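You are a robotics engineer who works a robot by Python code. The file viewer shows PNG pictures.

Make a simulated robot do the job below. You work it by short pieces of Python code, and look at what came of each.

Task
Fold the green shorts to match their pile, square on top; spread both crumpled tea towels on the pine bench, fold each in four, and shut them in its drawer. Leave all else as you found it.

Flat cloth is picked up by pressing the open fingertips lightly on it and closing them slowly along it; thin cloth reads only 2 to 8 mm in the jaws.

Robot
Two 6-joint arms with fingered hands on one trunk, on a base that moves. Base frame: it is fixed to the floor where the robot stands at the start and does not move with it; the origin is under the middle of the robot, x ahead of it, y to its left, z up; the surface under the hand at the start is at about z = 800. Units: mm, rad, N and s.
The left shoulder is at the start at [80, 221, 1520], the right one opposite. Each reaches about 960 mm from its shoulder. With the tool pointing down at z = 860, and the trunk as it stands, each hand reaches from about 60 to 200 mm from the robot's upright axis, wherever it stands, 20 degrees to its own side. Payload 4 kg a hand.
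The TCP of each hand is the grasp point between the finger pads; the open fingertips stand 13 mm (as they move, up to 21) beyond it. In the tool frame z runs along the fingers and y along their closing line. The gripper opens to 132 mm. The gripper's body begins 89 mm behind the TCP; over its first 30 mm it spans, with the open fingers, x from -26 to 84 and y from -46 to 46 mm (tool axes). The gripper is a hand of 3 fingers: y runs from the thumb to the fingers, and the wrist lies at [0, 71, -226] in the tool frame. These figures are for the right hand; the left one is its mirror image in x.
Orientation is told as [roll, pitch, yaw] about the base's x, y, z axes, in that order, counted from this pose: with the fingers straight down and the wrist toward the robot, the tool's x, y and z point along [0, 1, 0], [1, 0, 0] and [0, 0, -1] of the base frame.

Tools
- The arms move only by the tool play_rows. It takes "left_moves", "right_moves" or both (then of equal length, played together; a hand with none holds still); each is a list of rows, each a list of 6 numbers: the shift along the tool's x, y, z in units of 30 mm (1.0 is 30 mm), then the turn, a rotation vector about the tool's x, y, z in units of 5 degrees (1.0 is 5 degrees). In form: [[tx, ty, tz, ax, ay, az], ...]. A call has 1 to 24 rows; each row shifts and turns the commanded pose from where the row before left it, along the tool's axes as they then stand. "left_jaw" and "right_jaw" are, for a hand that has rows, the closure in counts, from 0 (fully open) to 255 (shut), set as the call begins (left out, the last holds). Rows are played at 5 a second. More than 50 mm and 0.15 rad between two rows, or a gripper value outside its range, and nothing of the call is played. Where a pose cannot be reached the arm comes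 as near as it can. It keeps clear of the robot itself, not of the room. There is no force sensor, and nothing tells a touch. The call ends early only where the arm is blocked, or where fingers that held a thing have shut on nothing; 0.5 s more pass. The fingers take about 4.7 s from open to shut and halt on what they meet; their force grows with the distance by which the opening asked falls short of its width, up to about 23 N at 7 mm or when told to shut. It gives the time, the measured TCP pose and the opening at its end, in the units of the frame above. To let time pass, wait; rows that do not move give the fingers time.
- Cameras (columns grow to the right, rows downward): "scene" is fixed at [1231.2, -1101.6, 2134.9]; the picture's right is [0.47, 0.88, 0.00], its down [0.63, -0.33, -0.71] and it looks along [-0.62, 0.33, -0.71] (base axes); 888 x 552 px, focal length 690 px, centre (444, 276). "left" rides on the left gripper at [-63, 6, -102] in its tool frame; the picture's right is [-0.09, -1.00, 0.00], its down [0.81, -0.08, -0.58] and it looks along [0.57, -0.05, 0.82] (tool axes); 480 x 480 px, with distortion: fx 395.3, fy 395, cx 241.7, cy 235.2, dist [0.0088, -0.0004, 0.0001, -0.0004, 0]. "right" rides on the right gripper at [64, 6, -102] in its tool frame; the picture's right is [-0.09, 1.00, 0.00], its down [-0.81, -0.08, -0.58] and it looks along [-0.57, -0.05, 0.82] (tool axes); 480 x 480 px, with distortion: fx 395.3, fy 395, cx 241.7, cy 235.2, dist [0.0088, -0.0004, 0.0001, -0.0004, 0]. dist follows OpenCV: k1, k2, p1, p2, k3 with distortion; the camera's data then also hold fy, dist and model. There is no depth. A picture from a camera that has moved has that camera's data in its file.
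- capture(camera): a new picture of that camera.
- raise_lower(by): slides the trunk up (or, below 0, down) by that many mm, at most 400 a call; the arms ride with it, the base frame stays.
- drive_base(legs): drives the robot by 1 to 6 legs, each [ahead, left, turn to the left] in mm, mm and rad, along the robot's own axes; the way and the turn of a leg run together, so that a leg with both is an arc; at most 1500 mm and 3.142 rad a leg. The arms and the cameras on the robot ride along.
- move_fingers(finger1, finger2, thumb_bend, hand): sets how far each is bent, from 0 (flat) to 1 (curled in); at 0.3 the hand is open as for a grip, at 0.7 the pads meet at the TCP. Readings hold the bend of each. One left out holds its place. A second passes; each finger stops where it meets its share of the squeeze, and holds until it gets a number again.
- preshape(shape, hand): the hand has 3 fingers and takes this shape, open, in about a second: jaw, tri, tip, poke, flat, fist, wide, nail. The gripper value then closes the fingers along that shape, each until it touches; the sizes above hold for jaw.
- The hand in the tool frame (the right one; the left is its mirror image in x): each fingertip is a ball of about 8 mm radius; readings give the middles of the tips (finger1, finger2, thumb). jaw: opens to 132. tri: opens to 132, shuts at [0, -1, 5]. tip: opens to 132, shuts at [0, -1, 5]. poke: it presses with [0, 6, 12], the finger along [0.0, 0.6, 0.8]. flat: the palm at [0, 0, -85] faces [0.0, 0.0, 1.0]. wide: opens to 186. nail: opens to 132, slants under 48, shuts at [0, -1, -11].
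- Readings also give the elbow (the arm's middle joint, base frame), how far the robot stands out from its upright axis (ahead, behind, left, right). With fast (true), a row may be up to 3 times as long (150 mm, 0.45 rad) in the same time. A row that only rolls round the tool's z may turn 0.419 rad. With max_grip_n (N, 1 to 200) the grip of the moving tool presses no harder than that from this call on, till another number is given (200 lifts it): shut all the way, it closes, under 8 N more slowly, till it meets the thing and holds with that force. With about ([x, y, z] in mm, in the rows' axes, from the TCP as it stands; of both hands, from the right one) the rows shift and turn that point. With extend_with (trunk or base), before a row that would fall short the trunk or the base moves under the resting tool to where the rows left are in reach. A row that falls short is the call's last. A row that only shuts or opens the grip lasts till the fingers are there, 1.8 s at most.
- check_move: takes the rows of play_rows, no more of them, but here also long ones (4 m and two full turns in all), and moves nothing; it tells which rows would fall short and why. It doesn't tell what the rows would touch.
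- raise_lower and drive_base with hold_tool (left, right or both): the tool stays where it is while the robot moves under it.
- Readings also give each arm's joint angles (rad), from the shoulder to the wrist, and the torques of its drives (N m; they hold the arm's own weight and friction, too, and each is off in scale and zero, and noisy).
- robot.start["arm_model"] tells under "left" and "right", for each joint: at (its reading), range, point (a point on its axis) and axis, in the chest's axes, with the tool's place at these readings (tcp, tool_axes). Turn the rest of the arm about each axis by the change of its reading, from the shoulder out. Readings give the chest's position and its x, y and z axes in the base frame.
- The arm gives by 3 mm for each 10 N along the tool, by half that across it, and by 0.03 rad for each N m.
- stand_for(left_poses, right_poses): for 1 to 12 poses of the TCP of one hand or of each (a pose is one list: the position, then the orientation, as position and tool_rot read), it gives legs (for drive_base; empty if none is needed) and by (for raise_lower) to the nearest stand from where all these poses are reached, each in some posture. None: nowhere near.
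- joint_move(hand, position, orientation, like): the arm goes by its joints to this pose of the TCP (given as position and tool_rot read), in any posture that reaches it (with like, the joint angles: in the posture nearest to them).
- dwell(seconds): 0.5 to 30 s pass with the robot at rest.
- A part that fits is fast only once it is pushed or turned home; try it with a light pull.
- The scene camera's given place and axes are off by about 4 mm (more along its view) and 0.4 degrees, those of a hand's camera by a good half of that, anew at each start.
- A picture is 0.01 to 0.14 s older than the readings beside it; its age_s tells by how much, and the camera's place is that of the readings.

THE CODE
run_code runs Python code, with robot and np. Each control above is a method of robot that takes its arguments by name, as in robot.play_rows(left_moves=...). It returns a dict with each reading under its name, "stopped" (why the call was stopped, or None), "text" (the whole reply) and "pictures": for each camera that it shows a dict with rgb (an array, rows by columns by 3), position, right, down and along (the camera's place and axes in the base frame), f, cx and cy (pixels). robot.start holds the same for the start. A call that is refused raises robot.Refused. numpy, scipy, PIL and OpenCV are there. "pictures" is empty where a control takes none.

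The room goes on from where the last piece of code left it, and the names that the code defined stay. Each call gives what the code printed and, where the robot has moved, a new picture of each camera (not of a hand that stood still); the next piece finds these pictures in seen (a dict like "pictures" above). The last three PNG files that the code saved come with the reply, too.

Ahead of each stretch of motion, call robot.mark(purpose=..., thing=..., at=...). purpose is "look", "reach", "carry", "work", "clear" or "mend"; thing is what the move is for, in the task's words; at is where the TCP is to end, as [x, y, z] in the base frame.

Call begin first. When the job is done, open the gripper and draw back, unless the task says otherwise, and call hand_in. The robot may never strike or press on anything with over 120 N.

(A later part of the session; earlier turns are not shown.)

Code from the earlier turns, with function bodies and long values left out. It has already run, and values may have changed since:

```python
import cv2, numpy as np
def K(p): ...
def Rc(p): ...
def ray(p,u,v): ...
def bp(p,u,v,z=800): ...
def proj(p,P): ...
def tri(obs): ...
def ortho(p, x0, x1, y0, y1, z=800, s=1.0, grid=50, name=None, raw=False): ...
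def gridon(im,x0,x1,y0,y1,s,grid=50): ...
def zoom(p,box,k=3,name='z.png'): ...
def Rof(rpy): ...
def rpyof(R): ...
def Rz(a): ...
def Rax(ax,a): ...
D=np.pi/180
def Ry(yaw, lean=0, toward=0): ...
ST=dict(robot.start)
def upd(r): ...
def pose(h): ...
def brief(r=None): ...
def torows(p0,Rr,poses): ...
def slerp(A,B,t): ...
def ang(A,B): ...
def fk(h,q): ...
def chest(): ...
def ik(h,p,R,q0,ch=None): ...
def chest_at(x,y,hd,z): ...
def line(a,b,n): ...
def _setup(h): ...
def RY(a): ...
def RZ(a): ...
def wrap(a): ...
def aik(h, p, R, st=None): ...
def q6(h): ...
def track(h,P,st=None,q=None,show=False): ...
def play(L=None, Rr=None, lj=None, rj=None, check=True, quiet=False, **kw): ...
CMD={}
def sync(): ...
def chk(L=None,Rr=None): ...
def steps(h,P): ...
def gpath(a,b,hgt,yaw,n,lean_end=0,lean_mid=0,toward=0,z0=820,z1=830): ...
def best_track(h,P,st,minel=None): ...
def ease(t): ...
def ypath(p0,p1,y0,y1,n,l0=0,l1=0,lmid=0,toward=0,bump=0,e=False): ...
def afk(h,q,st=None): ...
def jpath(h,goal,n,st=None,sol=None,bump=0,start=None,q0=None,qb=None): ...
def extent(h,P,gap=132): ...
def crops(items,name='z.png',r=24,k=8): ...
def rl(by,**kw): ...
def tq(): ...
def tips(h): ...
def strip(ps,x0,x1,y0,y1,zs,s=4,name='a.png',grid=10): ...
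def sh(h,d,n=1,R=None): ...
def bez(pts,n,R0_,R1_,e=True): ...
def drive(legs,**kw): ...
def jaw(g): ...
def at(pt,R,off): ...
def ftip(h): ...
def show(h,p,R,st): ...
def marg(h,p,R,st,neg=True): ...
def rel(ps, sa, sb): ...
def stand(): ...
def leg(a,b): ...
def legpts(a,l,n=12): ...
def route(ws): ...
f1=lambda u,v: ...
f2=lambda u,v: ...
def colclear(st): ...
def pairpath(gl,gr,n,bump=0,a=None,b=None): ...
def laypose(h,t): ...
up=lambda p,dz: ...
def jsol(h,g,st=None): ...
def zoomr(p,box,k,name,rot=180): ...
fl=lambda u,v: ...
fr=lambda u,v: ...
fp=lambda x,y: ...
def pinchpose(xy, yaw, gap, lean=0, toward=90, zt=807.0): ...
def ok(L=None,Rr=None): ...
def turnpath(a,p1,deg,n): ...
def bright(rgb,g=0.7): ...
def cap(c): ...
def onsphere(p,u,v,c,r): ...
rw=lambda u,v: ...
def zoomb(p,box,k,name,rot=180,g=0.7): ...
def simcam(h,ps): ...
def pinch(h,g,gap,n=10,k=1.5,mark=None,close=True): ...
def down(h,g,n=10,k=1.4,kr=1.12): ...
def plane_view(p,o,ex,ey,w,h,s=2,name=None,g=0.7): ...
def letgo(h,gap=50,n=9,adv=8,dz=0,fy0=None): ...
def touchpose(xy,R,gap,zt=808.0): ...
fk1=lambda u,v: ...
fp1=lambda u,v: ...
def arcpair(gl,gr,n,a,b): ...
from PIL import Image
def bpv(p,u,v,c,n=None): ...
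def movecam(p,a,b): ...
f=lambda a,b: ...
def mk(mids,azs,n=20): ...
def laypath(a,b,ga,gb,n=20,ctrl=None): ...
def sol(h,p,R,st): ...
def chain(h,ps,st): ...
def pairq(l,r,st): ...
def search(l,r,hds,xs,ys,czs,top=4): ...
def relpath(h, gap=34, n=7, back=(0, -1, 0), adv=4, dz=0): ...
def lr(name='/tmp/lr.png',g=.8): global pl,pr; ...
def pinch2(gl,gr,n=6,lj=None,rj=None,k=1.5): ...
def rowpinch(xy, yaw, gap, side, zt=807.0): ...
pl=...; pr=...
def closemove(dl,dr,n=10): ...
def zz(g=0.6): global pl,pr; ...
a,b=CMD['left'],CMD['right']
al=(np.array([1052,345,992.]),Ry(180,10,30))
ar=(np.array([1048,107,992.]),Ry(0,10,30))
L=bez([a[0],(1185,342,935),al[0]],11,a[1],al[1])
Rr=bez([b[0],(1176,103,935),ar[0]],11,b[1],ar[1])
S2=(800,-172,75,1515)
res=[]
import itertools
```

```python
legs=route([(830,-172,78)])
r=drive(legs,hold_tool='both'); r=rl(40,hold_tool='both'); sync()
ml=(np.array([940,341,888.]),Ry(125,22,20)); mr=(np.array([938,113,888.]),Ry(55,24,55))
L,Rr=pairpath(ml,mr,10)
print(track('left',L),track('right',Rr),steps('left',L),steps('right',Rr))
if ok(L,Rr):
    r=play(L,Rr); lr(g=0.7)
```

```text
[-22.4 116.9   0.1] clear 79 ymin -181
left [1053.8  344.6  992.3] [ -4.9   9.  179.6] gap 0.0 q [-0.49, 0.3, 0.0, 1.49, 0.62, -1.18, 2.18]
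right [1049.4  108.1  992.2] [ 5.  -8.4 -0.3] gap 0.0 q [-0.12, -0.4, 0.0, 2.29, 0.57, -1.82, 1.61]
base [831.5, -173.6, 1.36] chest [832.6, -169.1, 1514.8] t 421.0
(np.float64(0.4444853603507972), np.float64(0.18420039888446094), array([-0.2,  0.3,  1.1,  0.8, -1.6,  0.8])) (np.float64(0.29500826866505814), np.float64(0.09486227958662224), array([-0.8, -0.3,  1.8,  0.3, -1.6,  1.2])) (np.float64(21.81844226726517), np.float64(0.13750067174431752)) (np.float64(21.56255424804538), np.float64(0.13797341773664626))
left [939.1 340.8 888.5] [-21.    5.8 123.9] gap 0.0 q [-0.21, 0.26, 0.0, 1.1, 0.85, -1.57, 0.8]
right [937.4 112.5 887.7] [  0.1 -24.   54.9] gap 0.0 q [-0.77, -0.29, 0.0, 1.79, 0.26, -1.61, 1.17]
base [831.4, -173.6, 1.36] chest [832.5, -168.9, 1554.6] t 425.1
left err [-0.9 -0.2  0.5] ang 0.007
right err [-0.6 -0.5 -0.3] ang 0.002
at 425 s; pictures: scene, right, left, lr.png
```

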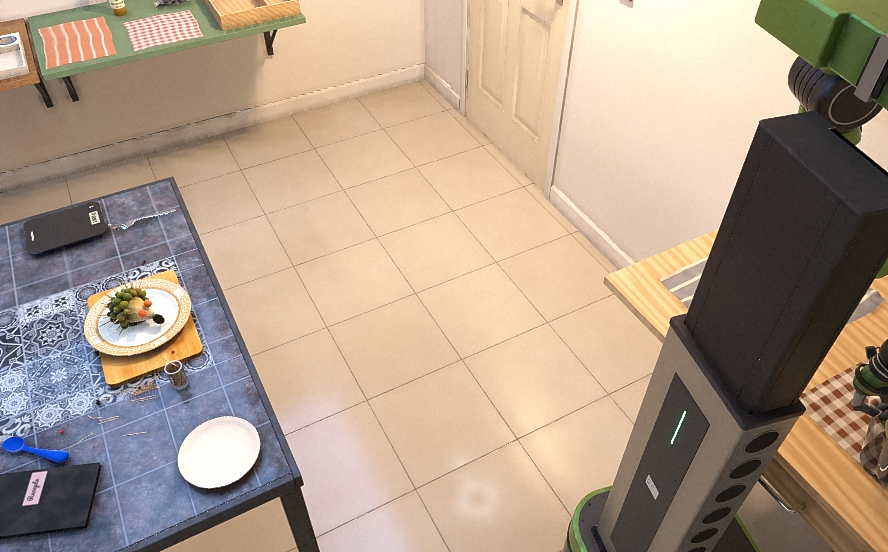

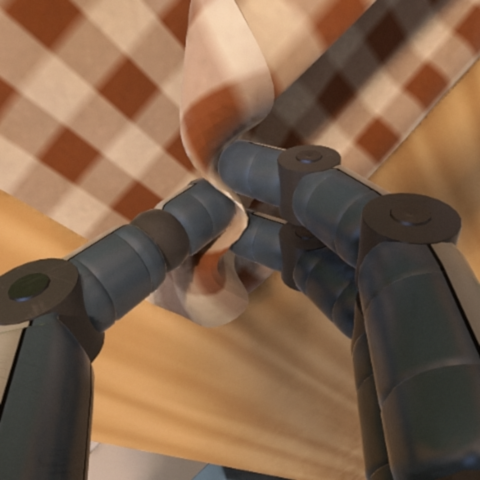

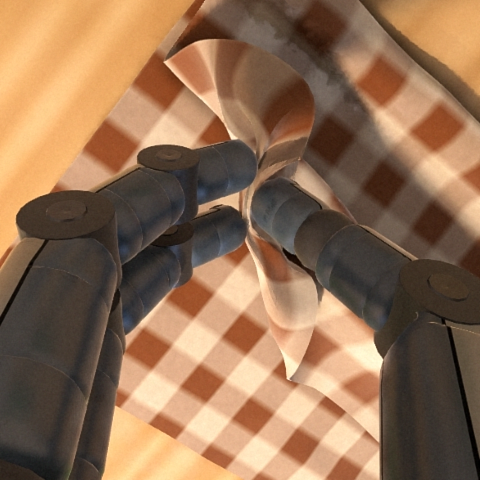

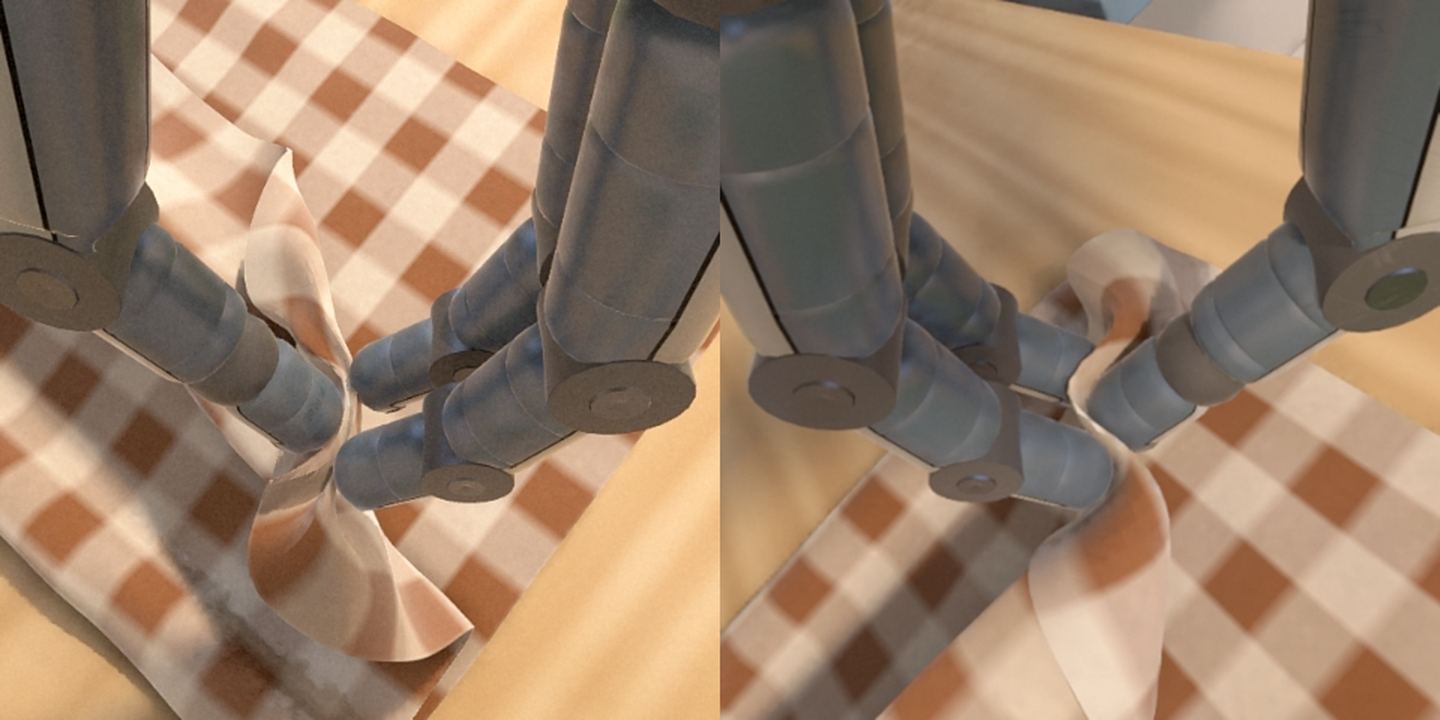

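```python
sc=cap('scene')
A=ortho(pl,760,1100,20,440,801,2,grid=20); B=ortho(dict(pr,rgb=bright(pr['rgb'],.7)),760,1100,20,440,801,2,grid=20)
Image.fromarray(np.hstack([A,B])).save('/tmp/o.png')
Image.fromarray(sc['rgb']).crop((770,330,888,500)).resize((118*6,170*6),Image.LANCZOS).save('/tmp/s.png')
for u,v in[(204,2),(150,62),(52,192),(15,243),(118,407),(235,480),(362,2),(480,130)]: print((u,v),bp(pl,u,v,801))
for u,v in[(0,191),(60,226),(368,180),(478,60)]: print('R',(u,v),bp(pr,u,v,801))
```

```text
(204, 2) [999.1 396.4 801. ]
(150, 62) [962.5 400.1 801. ]
(52, 192) [883.7 401.5 801. ]
(15, 243) [851.1 401.5 801. ]
(118, 407) [799.6 305.4 801. ]
(235, 480) [794.4 213.8 801. ]
(362, 2) [1049.3  338.9  801. ]
(480, 130) [1048.5  244.8  801. ]
R (0, 191) [900.3  45.5 801. ]
R (60, 226) [929.3  45.2 801. ]
R (368, 180) [1056.7  177.4  801. ]
R (478, 60) [1050.8  273.4  801. ]
at 425 s; pictures: o.png, s.png
```

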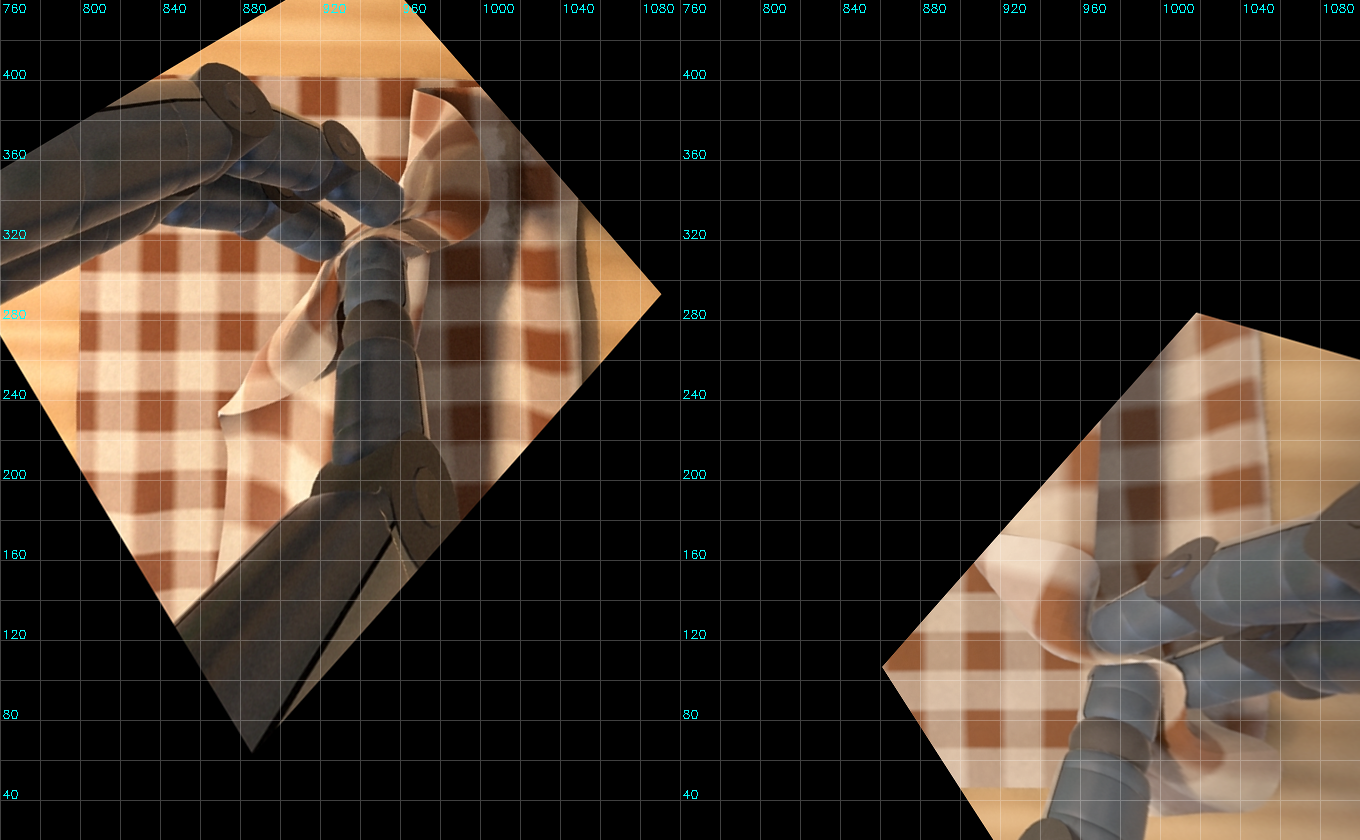

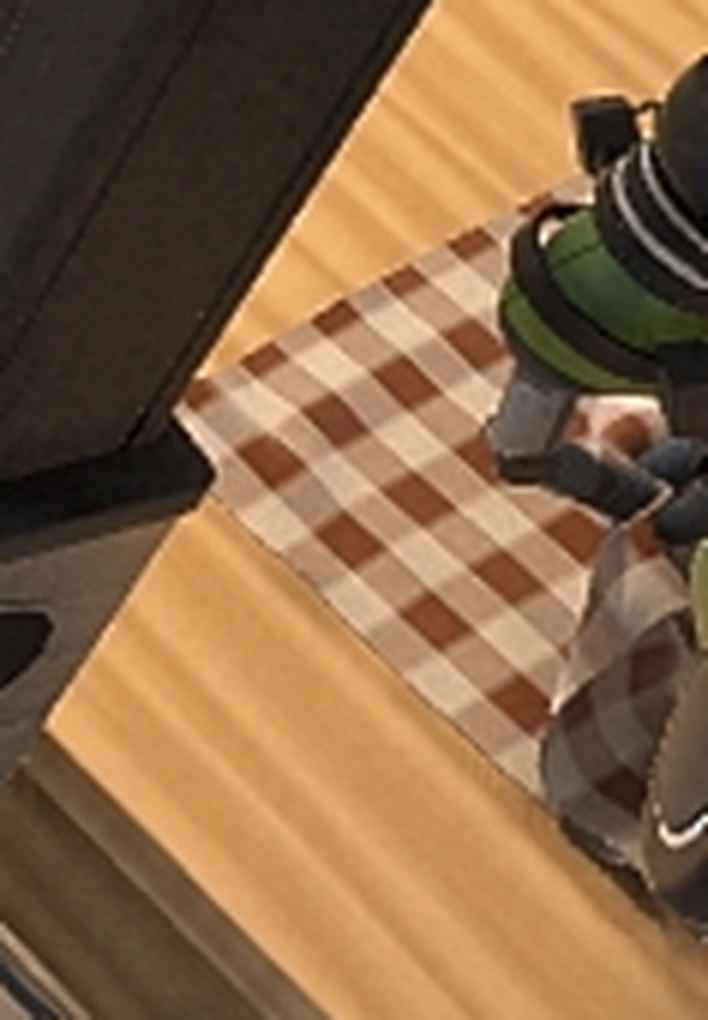

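```python
el_=(np.array([859,350,826.]),Ry(125,30,5)); er=(np.array([856,110,826.]),Ry(55,30,45))
L,Rr=laypath(CMD['left'],CMD['right'],el_,er,8,lambda s:1-(1-s)**1.4)
print(track('left',L),track('right',Rr),steps('left',L),extent('left',L,0),extent('right',Rr,0))
if ok(L,Rr):
    r=play(L,Rr); print(tips('left'),tips('right')); lr('/tmp/lr0.png',g=0.7)
    A=ortho(pl,760,1100,20,440,803,2,grid=20); B=ortho(dict(pr,rgb=bright(pr['rgb'],.7)),760,1100,20,440,803,2,grid=20)
    Image.fromarray(np.hstack([A,B])).save('/tmp/o.png')
```

```text
(np.float64(0.078790107754985), np.float64(0.08927774438435077), array([ 0. ,  0.4,  0.5,  0.9, -1.6,  0.3])) (np.float64(0.4132509566654481), np.float64(0.06620092753458207), array([-1.1, -0.1,  1.4,  0.2, -1.4,  1.5])) (np.float64(17.32688521909891), np.float64(0.0226978337934361)) (array([710., 266., 802.]), array([ 971.,  421., 1081.])) (array([735.,  31., 807.]), array([ 963.,  159., 1116.]))
left [857.2 350.3 826.3] [-26.3  14.3 121.7] gap 0.0 q [0.04, 0.42, 0.0, 0.56, 0.9, -1.59, 0.33]
right [854.9 110.2 826. ] [ -5.6 -29.7  56.2] gap 0.0 q [-1.07, -0.06, 0.0, 1.38, 0.17, -1.42, 1.48]
base [831.4, -173.6, 1.36] chest [831.7, -168.5, 1554.6] t 427.6
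left err [-1.8  0.3  0.3] ang 0.005
right err [-1.1  0.2  0. ] ang 0.006
[[867.1 360.3 824.6]
 [849.1 347.  815.8]
 [865.5 340.8 826.1]] [[848.9 121.3 823.1]
 [866.6 106.4 826.4]
 [851.3 105.5 819.6]]
at 428 s; pictures: scene, right, left, lr0.png, o.png
```

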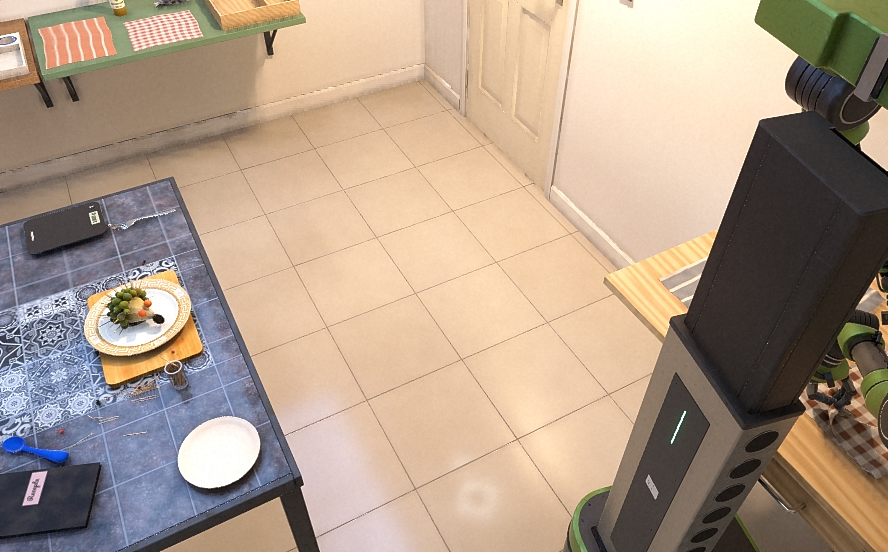

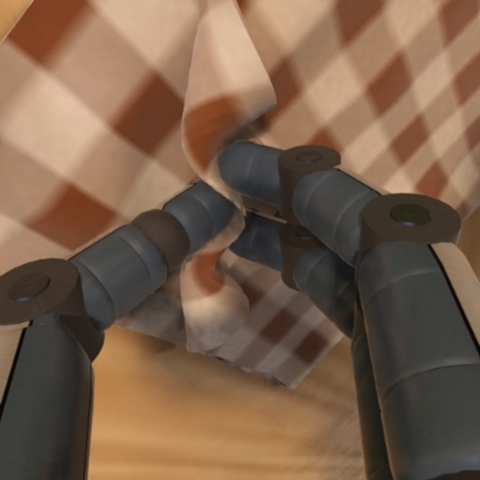

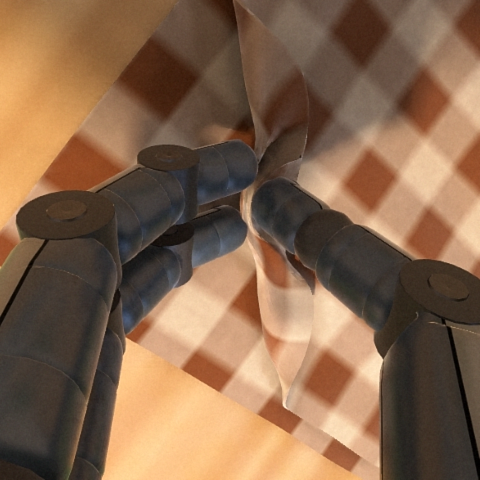

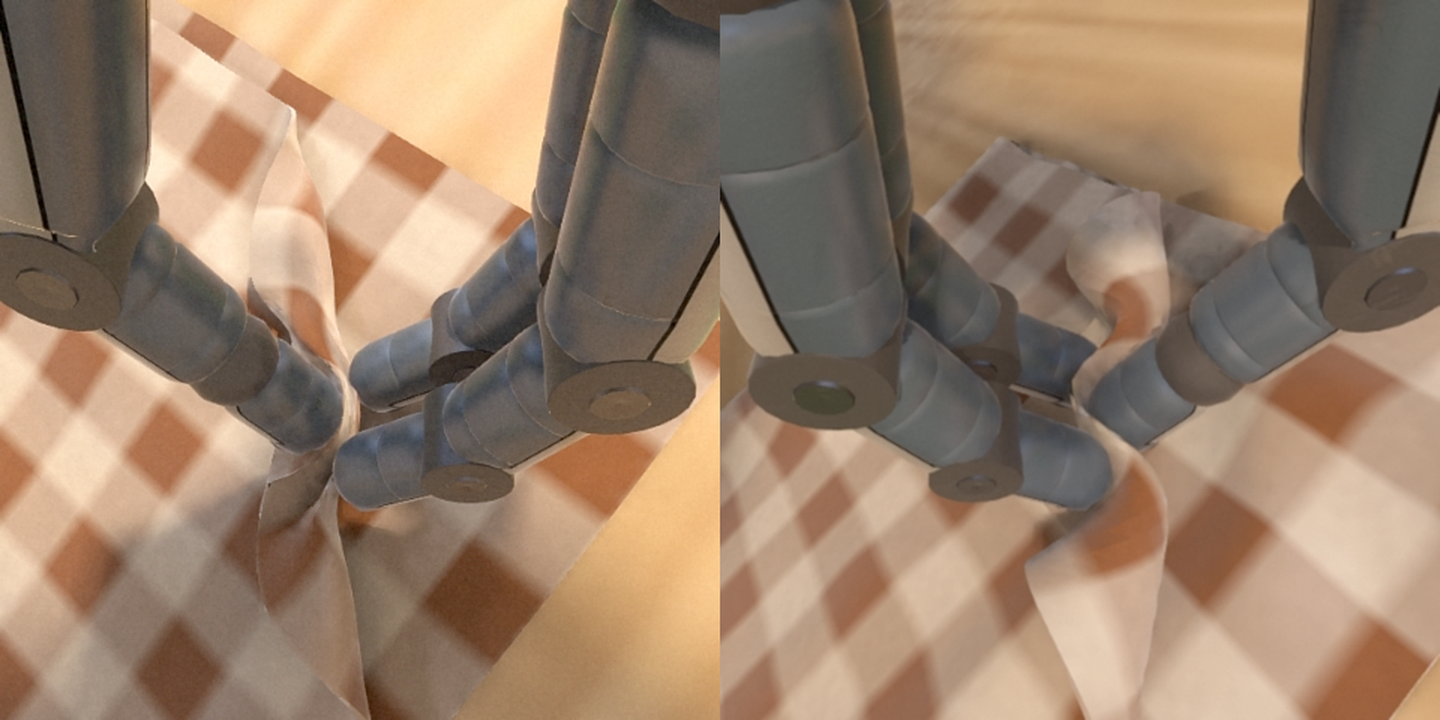

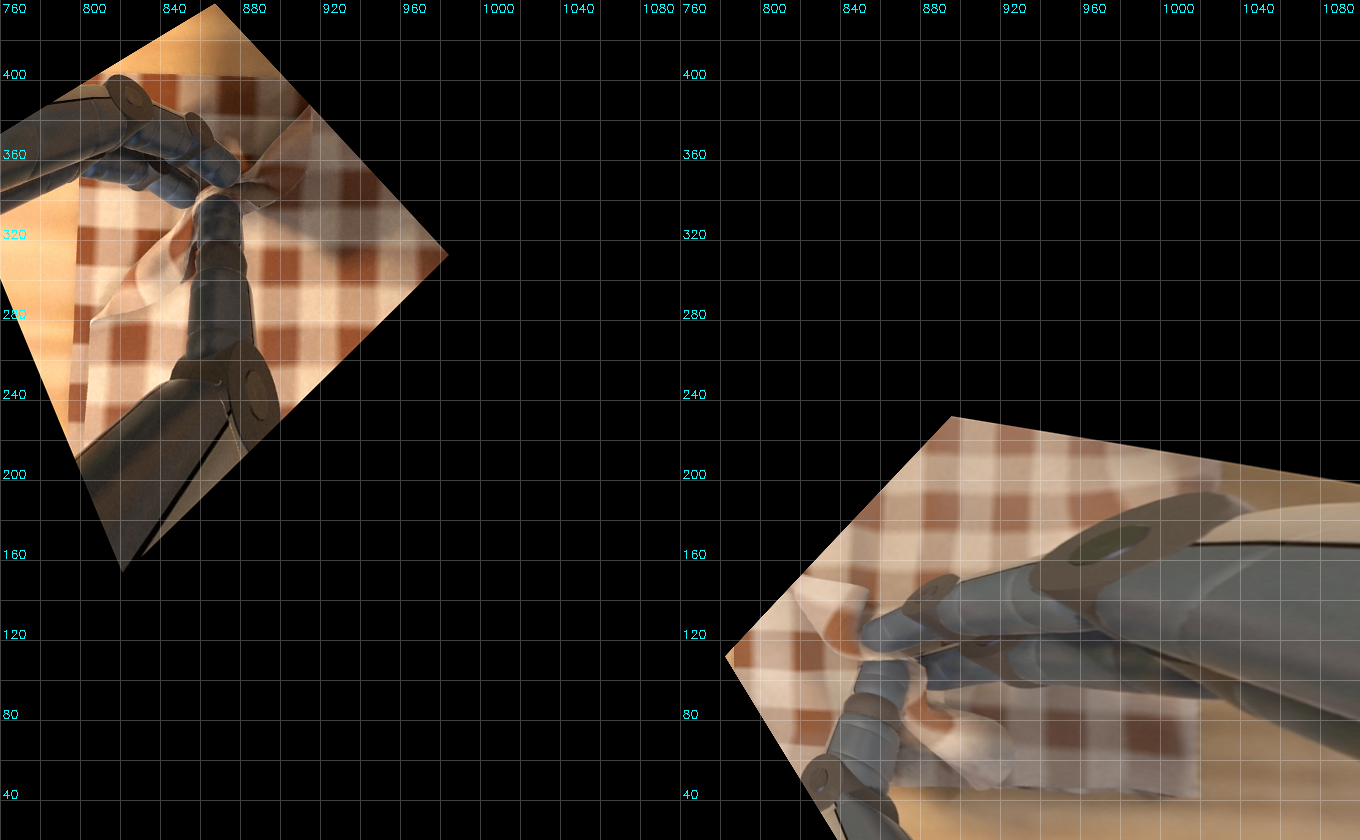

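```python
a,b=CMD['left'],CMD['right']
L=[(a[0]+np.array([-3,4,7])*(i+1)/6,a[1]) for i in range(6)]; Rr=[(b[0]+np.array([-3,-2,6])*(i+1)/6,b[1]) for i in range(6)]
robot.mark(purpose='clear',thing='checked tea towel',at=L[-1][0].tolist())
r=play(L,Rr,lj=jaw(34),rj=jaw(34),quiet=True); print(tips('left'),tips('right')); lr(g=0.7)
```

```text
[[852.7 382.  827.3]
 [836.5 368.7 817.2]
 [870.2 333.8 836.5]] [[857.1 135.1 838.2]
 [875.8 121.  841.4]
 [840.5  89.6 814. ]]
at 429 s; pictures: scene, right, left, lr.png
```

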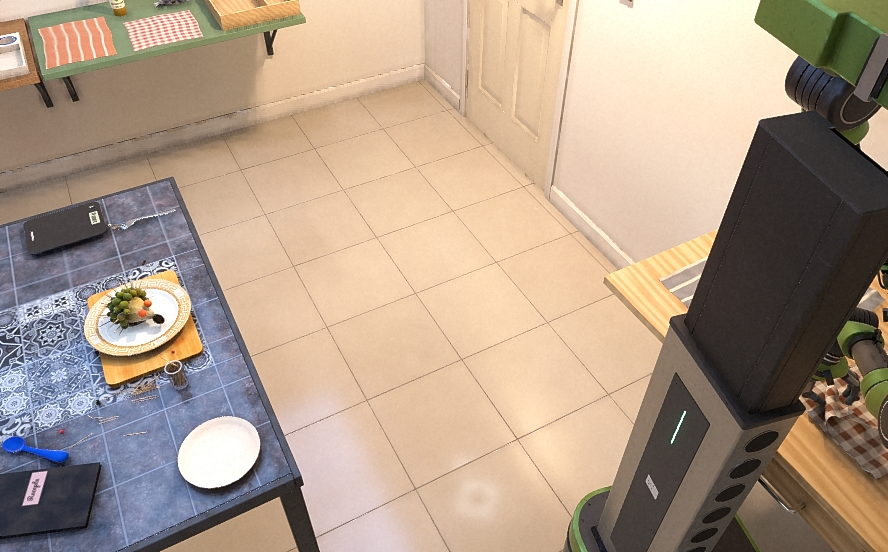

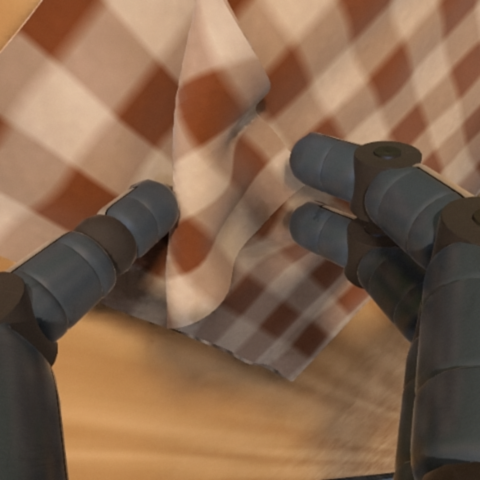

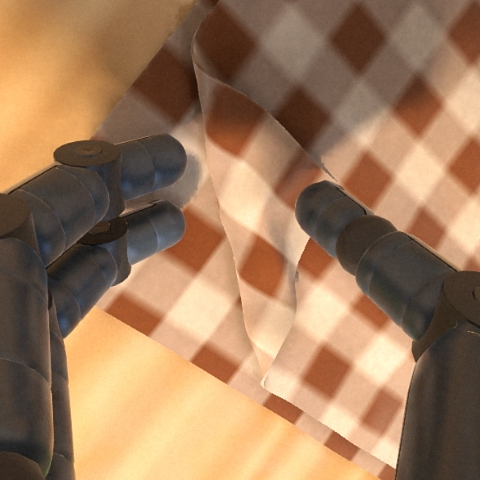

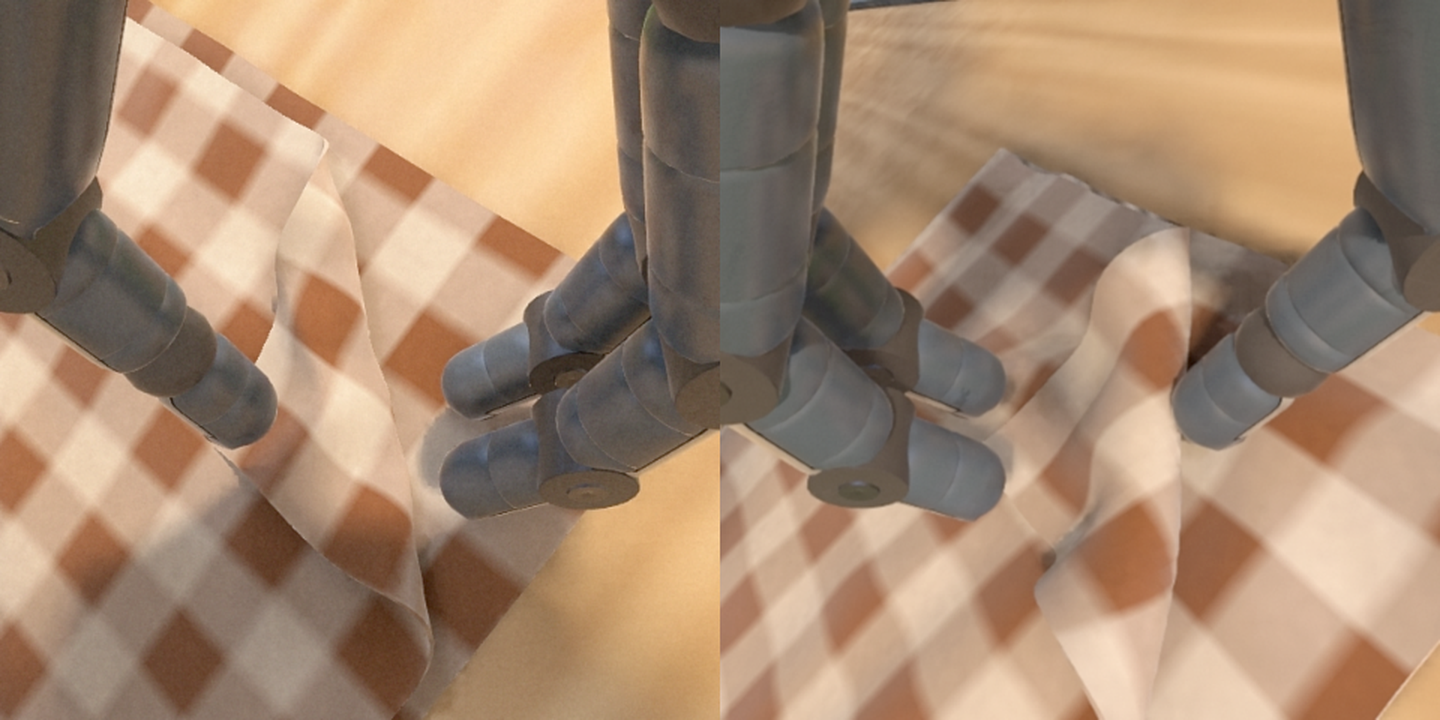

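```python
print([bp(pl,u,v,806).round() for u,v in[(265,388),(195,40),(345,195)]],[bp(pr,u,v,806).round() for u,v in[(168,327),(200,0),(295,175)]])
hl=(np.array([872,335,862.]),Ry(135,0,0)); hr=(np.array([862,112,862.]),Ry(45,0,0))
print(np.round(pairq(hl,hr,stand()),2),np.round(pairq(up(hl,-47),up(hr,-47),stand()),2))
L=sh('left',hl[0]-CMD['left'][0],5,hl[1]); Rr=sh('right',hr[0]-CMD['right'][0],5,hr[1]); print(steps('left',L),steps('right',Rr))
if ok(L,Rr):
    robot.mark(purpose='work',thing='checked tea towel (unfold the corners)',at=hl[0].tolist())
    r=play(L,Rr); pl0,pr0=pl,pr; pl=cap('left'); pr=cap('right')
    A=ortho(dict(pl,rgb=bright(pl['rgb'],.8)),780,940,260,420,806,4.5,grid=20); B=ortho(dict(pr,rgb=bright(pr['rgb'],.7)),780,940,30,190,806,4.5,grid=20)
    Image.fromarray(np.hstack([A,B])).save('/tmp/o.png')
```

```text
[array([804., 294., 806.]), array([895., 394., 806.]), array([888., 314., 806.])] [array([889.,  49., 806.]), array([812., 144., 806.]), array([884., 132., 806.])]
[  0.4   0.4 182.8] [  0.2   0.5 183.9]
(np.float64(9.718092948466415), np.float64(0.11025750437868366)) (np.float64(8.036183883859623), np.float64(0.11025750437868369))
left [870.8 334.6 862.4] [ -0.1  -0.1 135.1] gap 34.0 q [-0.2, 0.3, 0.0, 1.04, 0.64, -1.61, 1.13]
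right [861.1 111.9 862.1] [ 0.1 -0.2 45.2] gap 34.3 q [-0.69, -0.09, 0.0, 1.51, 0.66, -1.65, 1.23]
base [831.4, -173.6, 1.36] chest [832.2, -168.5, 1554.6] t 430.8
left err [-1.2 -0.4  0.4] ang 0.003
right err [-0.9 -0.1  0.1] ang 0.005
at 431 s; pictures: scene, right, left, o.png
```

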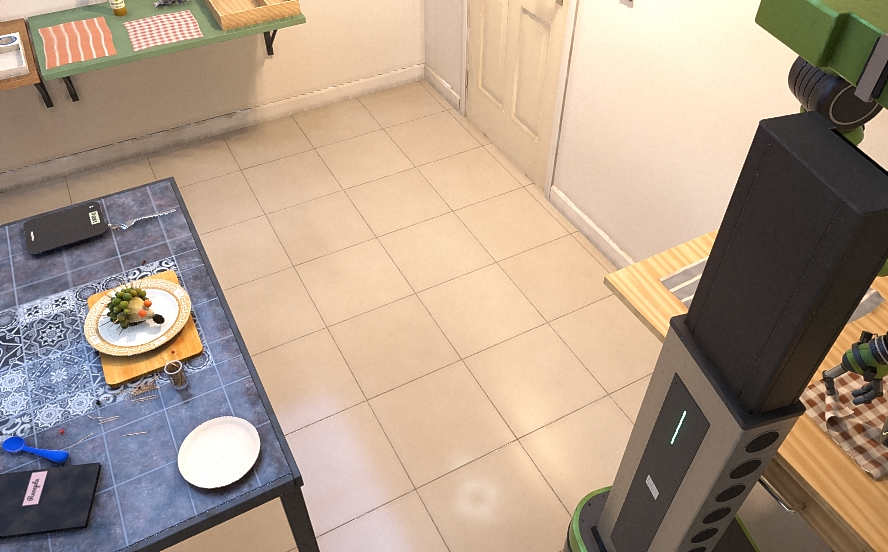

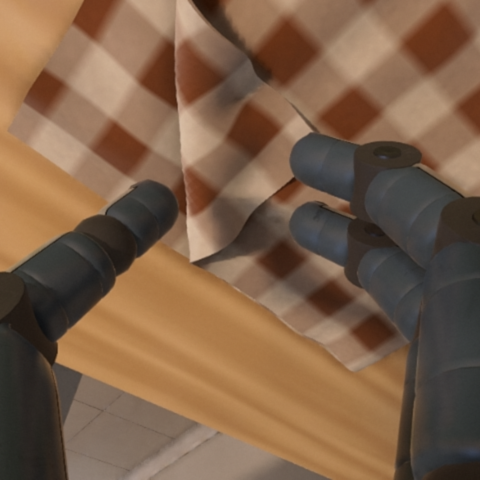

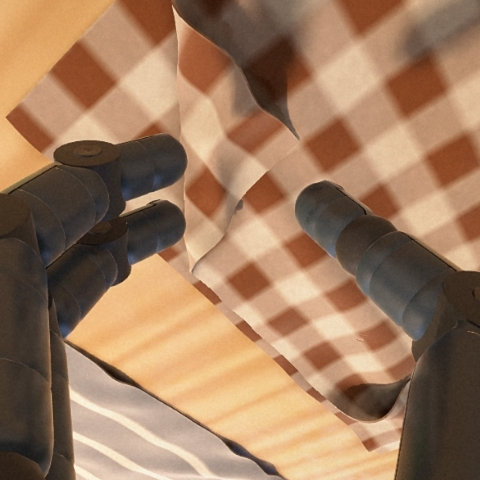

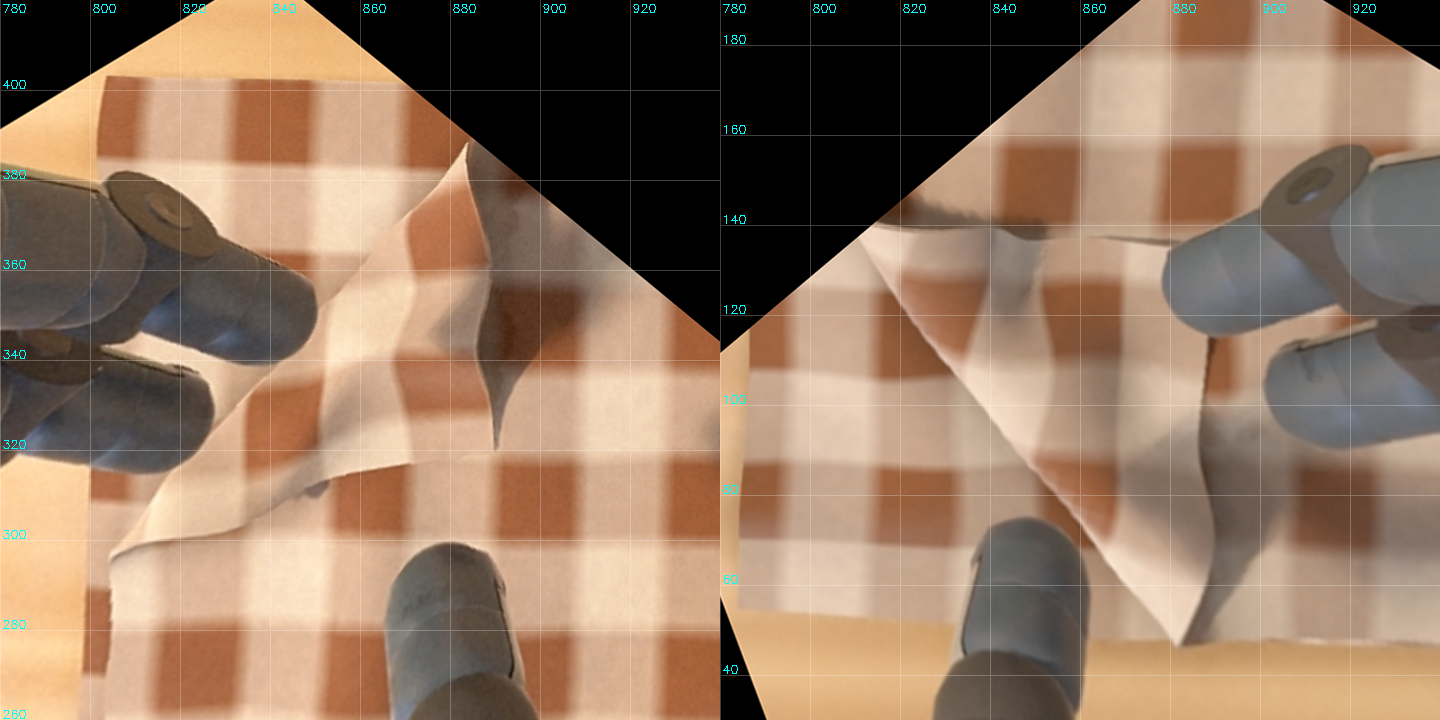

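```python
def crop(p,box,k=4,g=0.7): return np.array(Image.fromarray(bright(p['rgb'],g)).crop(box).resize(((box[2]-box[0])*k,(box[3]-box[1])*k),Image.LANCZOS))
Image.fromarray(np.hstack([crop(pl0,(170,0,370,220)),crop(pl,(150,0,350,220))])).save('/tmp/a.png')
Image.fromarray(np.hstack([crop(pr0,(150,60,350,340)),crop(pr,(150,0,350,280))])).save('/tmp/b.png')
print(pl0['position'],pl['position'],pr0['position'],pr['position'])
```

```text
[845.4 391.1 947.2] [911.3 383.4 964.8] [767.5 113.9 917. ] [819.8 160.8 963.6]
at 431 s; pictures: a.png, b.png
```

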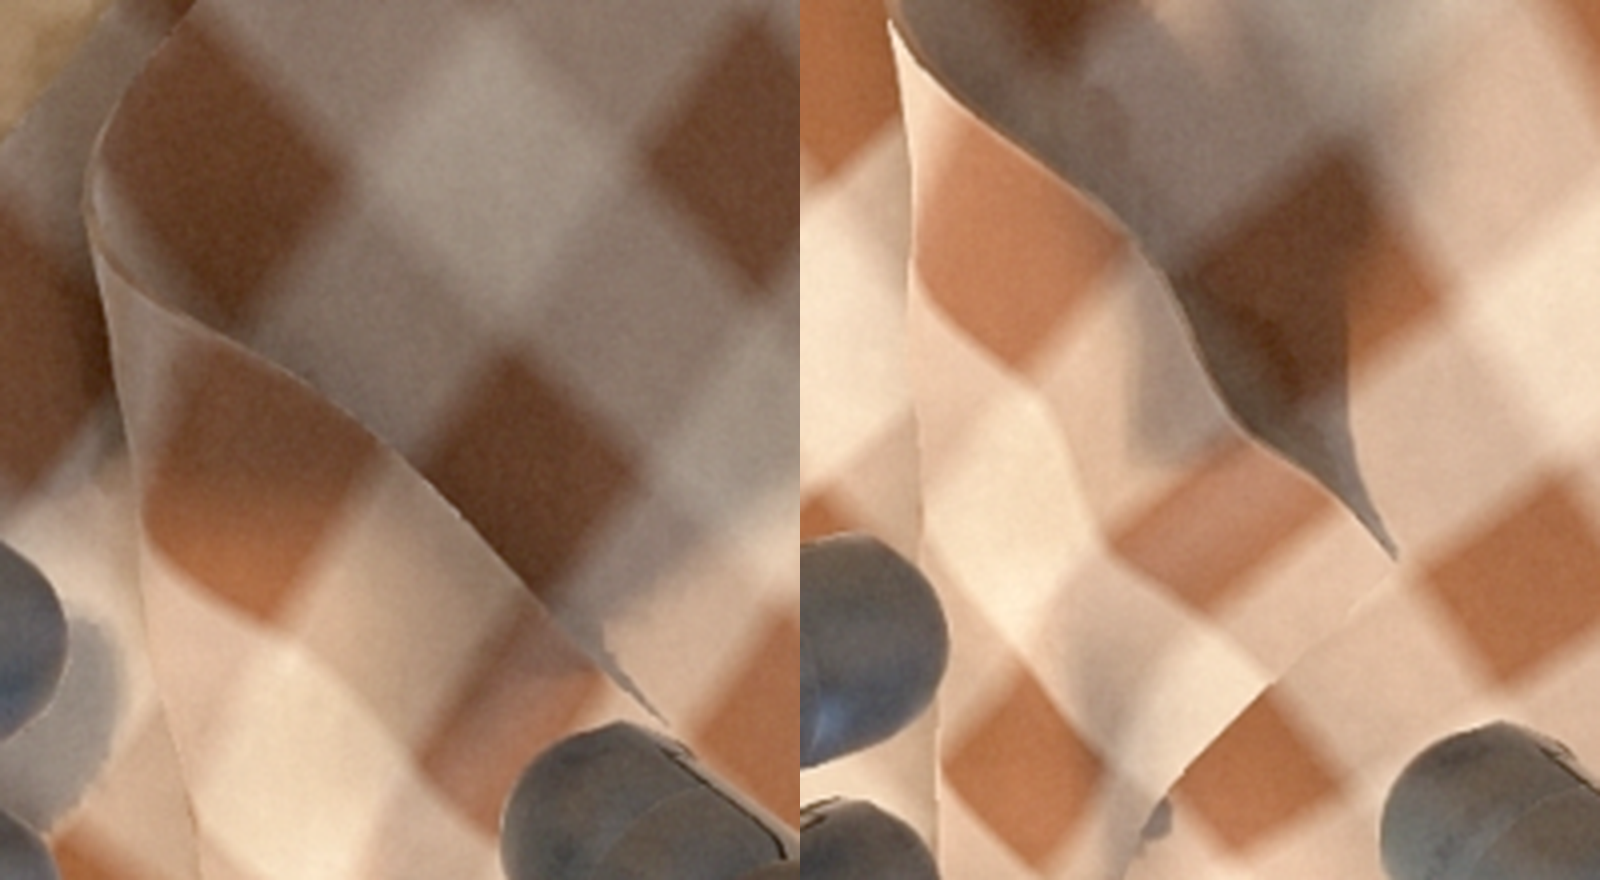

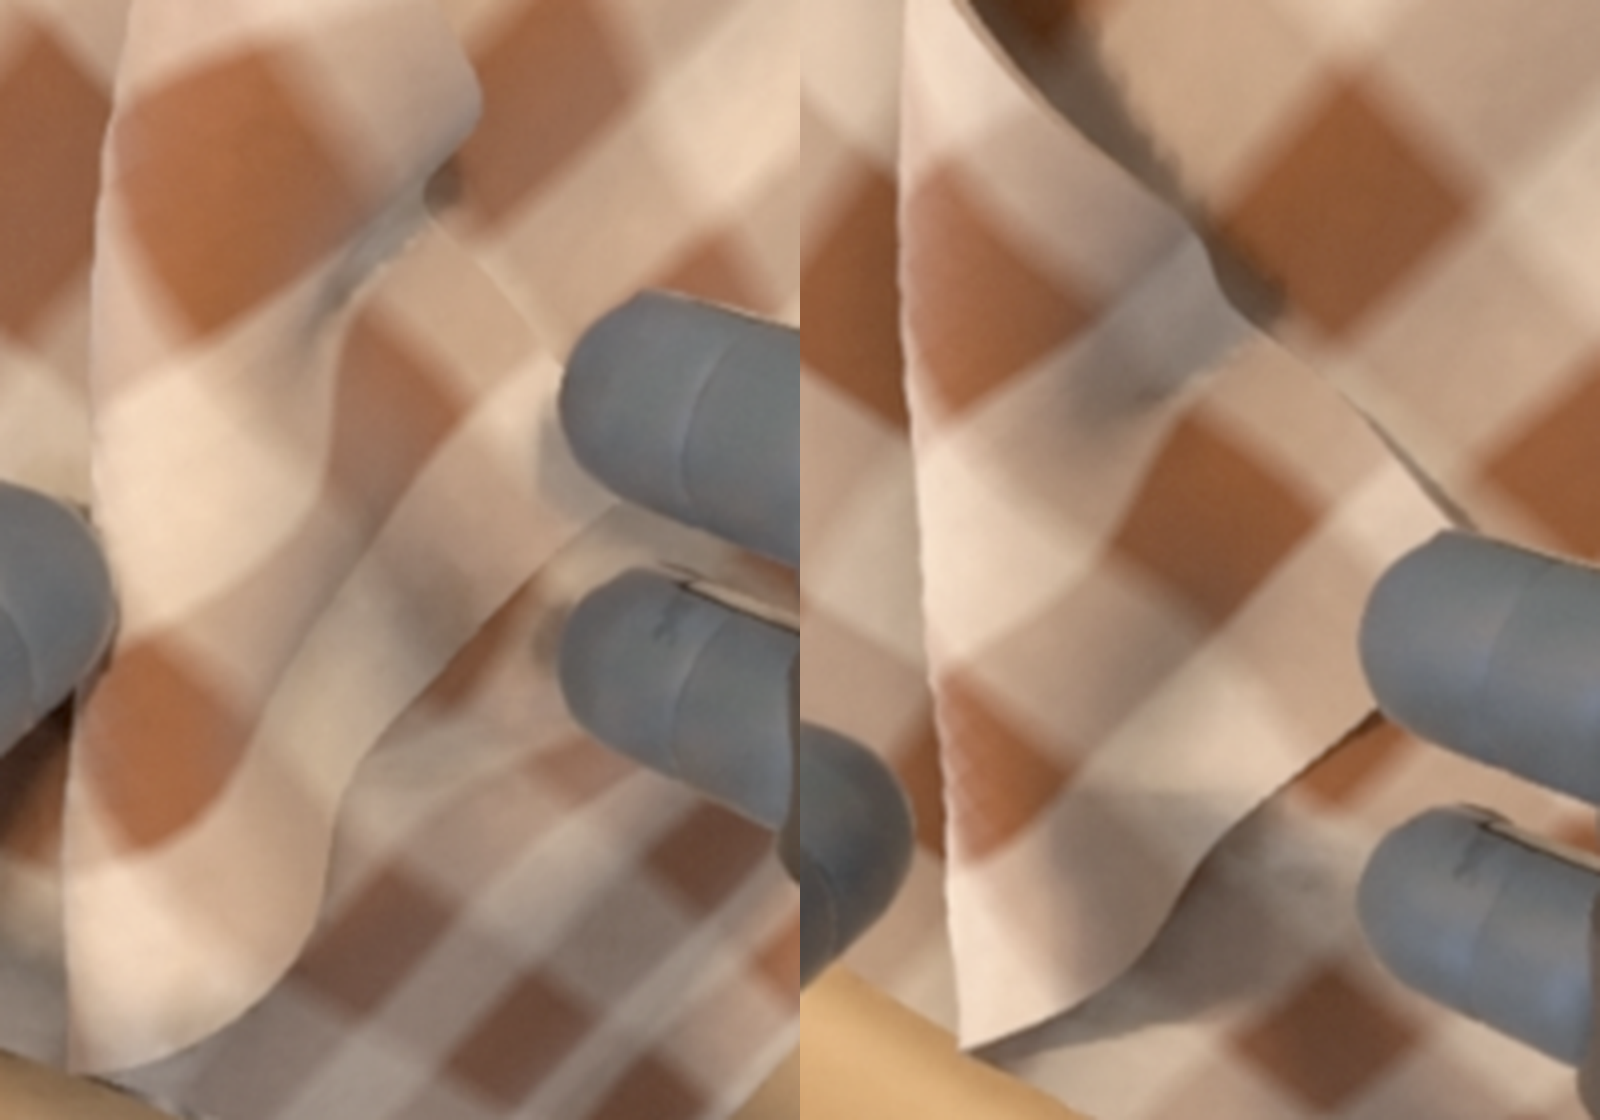

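```python
A=lambda x,y:(170+x/4,y/4); B=lambda x,y:(150+(x-800)/4,y/4)
for a,b in[((200,330),(955,100)),((385,445),(1130,240)),((535,600),(1245,428)),((605,675),(1335,497)),((668,725),(1398,560)),((290,635),(1025,375))]:
    print(tri([(pl0,*A(*a)),(pl,*B(*b))]))
A=lambda x,y:(150+x/4,60+y/4)
for a,b in[((200,340),(950,415)),((365,305),(1190,410)),((470,410),(1325,515)),((140,855),(965,865)),((245,735),(1075,785)),((160,635),(950,670)),((320,915),(1150,950)),((75,1070),(962,1050))]:
    print('R',tri([(pr0,*A(*a)),(pr,*B(*b))]))
```

```text
(array([885.9, 380.5, 817.2]), [0.5098352821686909, 0.5233581774597438])
(array([889.8, 362.4, 814.5]), [0.2793919893919013, 0.29064171412274703])
(array([887.7, 343.4, 815.8]), [0.13074813449331446, 0.12693580862747927])
(array([889.3, 330.1, 807.8]), [0.3550008043838553, 0.3490447060379472])
(array([890.2, 320.1, 805.8]), [1.2027917400793797, 1.164870421366134])
(array([873.1, 358.4, 808.1]), [1.0748039726431238, 1.0590983944633947])
R (array([832.9, 115.1, 818.4]), [0.12634271137898775, 0.14246674400547255])
R (array([851.8, 126.9, 805.5]), [0.7097531287650459, 0.6724360226563897])
R (array([869.6, 127.5, 804.8]), [0.4668745073352845, 0.47630507232423897])
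R (array([861.6,  78.3, 820.3]), [1.5090569713241684, 1.2579846299739206])
R (array([866. ,  91.3, 815.5]), [1.4601805992879144, 1.2774543219632553])
R (array([847.2,  95.5, 819.9]), [1.0380330718306865, 0.8817591541008173])
R (array([883.8,  82.2, 821. ]), [0.14694203034398823, 0.08910489890467437])
R (array([877.7,  54.6, 816.7]), [0.9409549442516312, 0.7849731239440153])
at 431 s; pictures: none, as the robot has not moved
```

```python
def brushpath(g,dirdeg,g0,g1):
    n=int(np.ceil((g1-g0)/28.1/0.2)); d=np.array([np.cos(dirdeg*D),np.sin(dirdeg*D),0])*(g1-g0)/2
    return [(g[0]+d*min(1,(i+2)/n),g[1]) for i in range(n)]
bl=pinchpose((893,317.5),137,30,zt=810); br=pinchpose((894.7,141),42,30,zt=810)
print(np.round(pairq(bl,br,stand()),2))
L=down('left',bl,6); Rr=down('right',br,6); L2=brushpath(bl,137,30,124); R2=brushpath(br,222,30,124)
print(len(L2),ok(L+L2,Rr+R2))
```

```text
[  0.3   0.4 134.2]
17 True
at 431 s; pictures: scene
```

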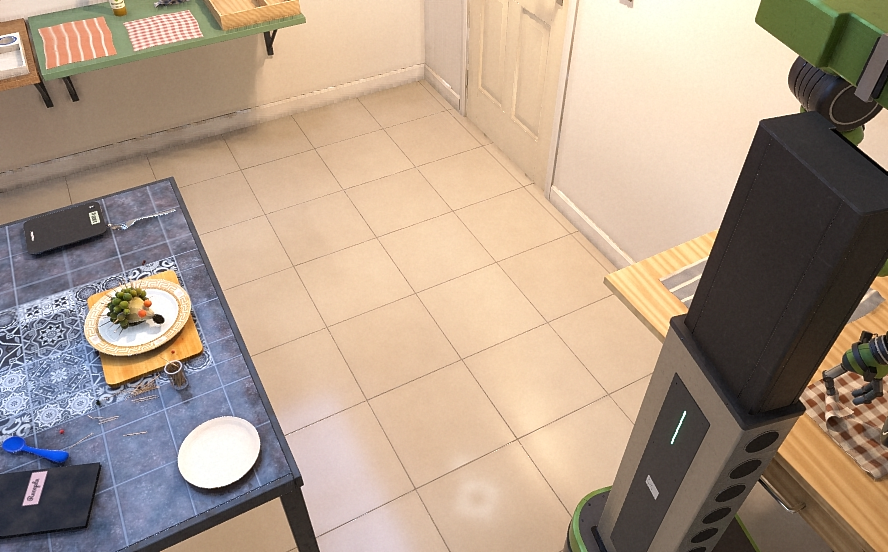

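```python
r=play(L,Rr,lj=jaw(30),rj=jaw(30),quiet=True); print(pose('left')[0]-bl[0],pose('right')[0]-br[0],tips('left'),tips('right')); lr('/tmp/a.png',g=0.7)
L2=brushpath(bl,137,30,76); R2=brushpath(br,222,30,76)
r=play(L2,R2,lj=jaw(76),rj=jaw(76)); print(tips('left'),tips('right'),ST['left_fingertips']); lr(g=0.7)
```

```text
[-1.3  0.1  2. ] [-1.3 -0.6  2. ] [[882.1 342.4 811.8]
 [865.6 325.1 812.2]
 [909.5 301.8 812.4]] [[903.  165.3 810.9]
 [918.3 147.4 811.6]
 [875.6 124.8 812.8]]
left [874.6 333.6 816. ] [  0.1  -0.7 136.8] gap 31.6 q [-0.22, 0.37, 0.0, 0.77, 0.65, -1.44, 1.05]
right [877.2 125.8 815.8] [ 0.3 -0.8 42.2] gap 39.2 q [-0.63, -0.05, 0.0, 1.32, 0.65, -1.53, 1.14]
base [831.4, -173.6, 1.36] chest [832.3, -168.8, 1554.7] t 434.6
left err [-1.3  0.1  1.3] ang 0.005
right err [-0.7 -0.1  1.1] ang 0.007
[[864.8 358.4 811.8]
 [849.1 341.5 811.5]
 [891.3 317.7 812. ]] [[888.1 152.  811. ]
 [902.5 133.1 811.9]
 [855.7 106.2 812.1]] [[-11.4, 24.1, 4.5], [11.7, 23.9, 4.8], [0.1, -23.1, 3.7]]
at 435 s; pictures: scene, right, left, a.png, lr.png
```

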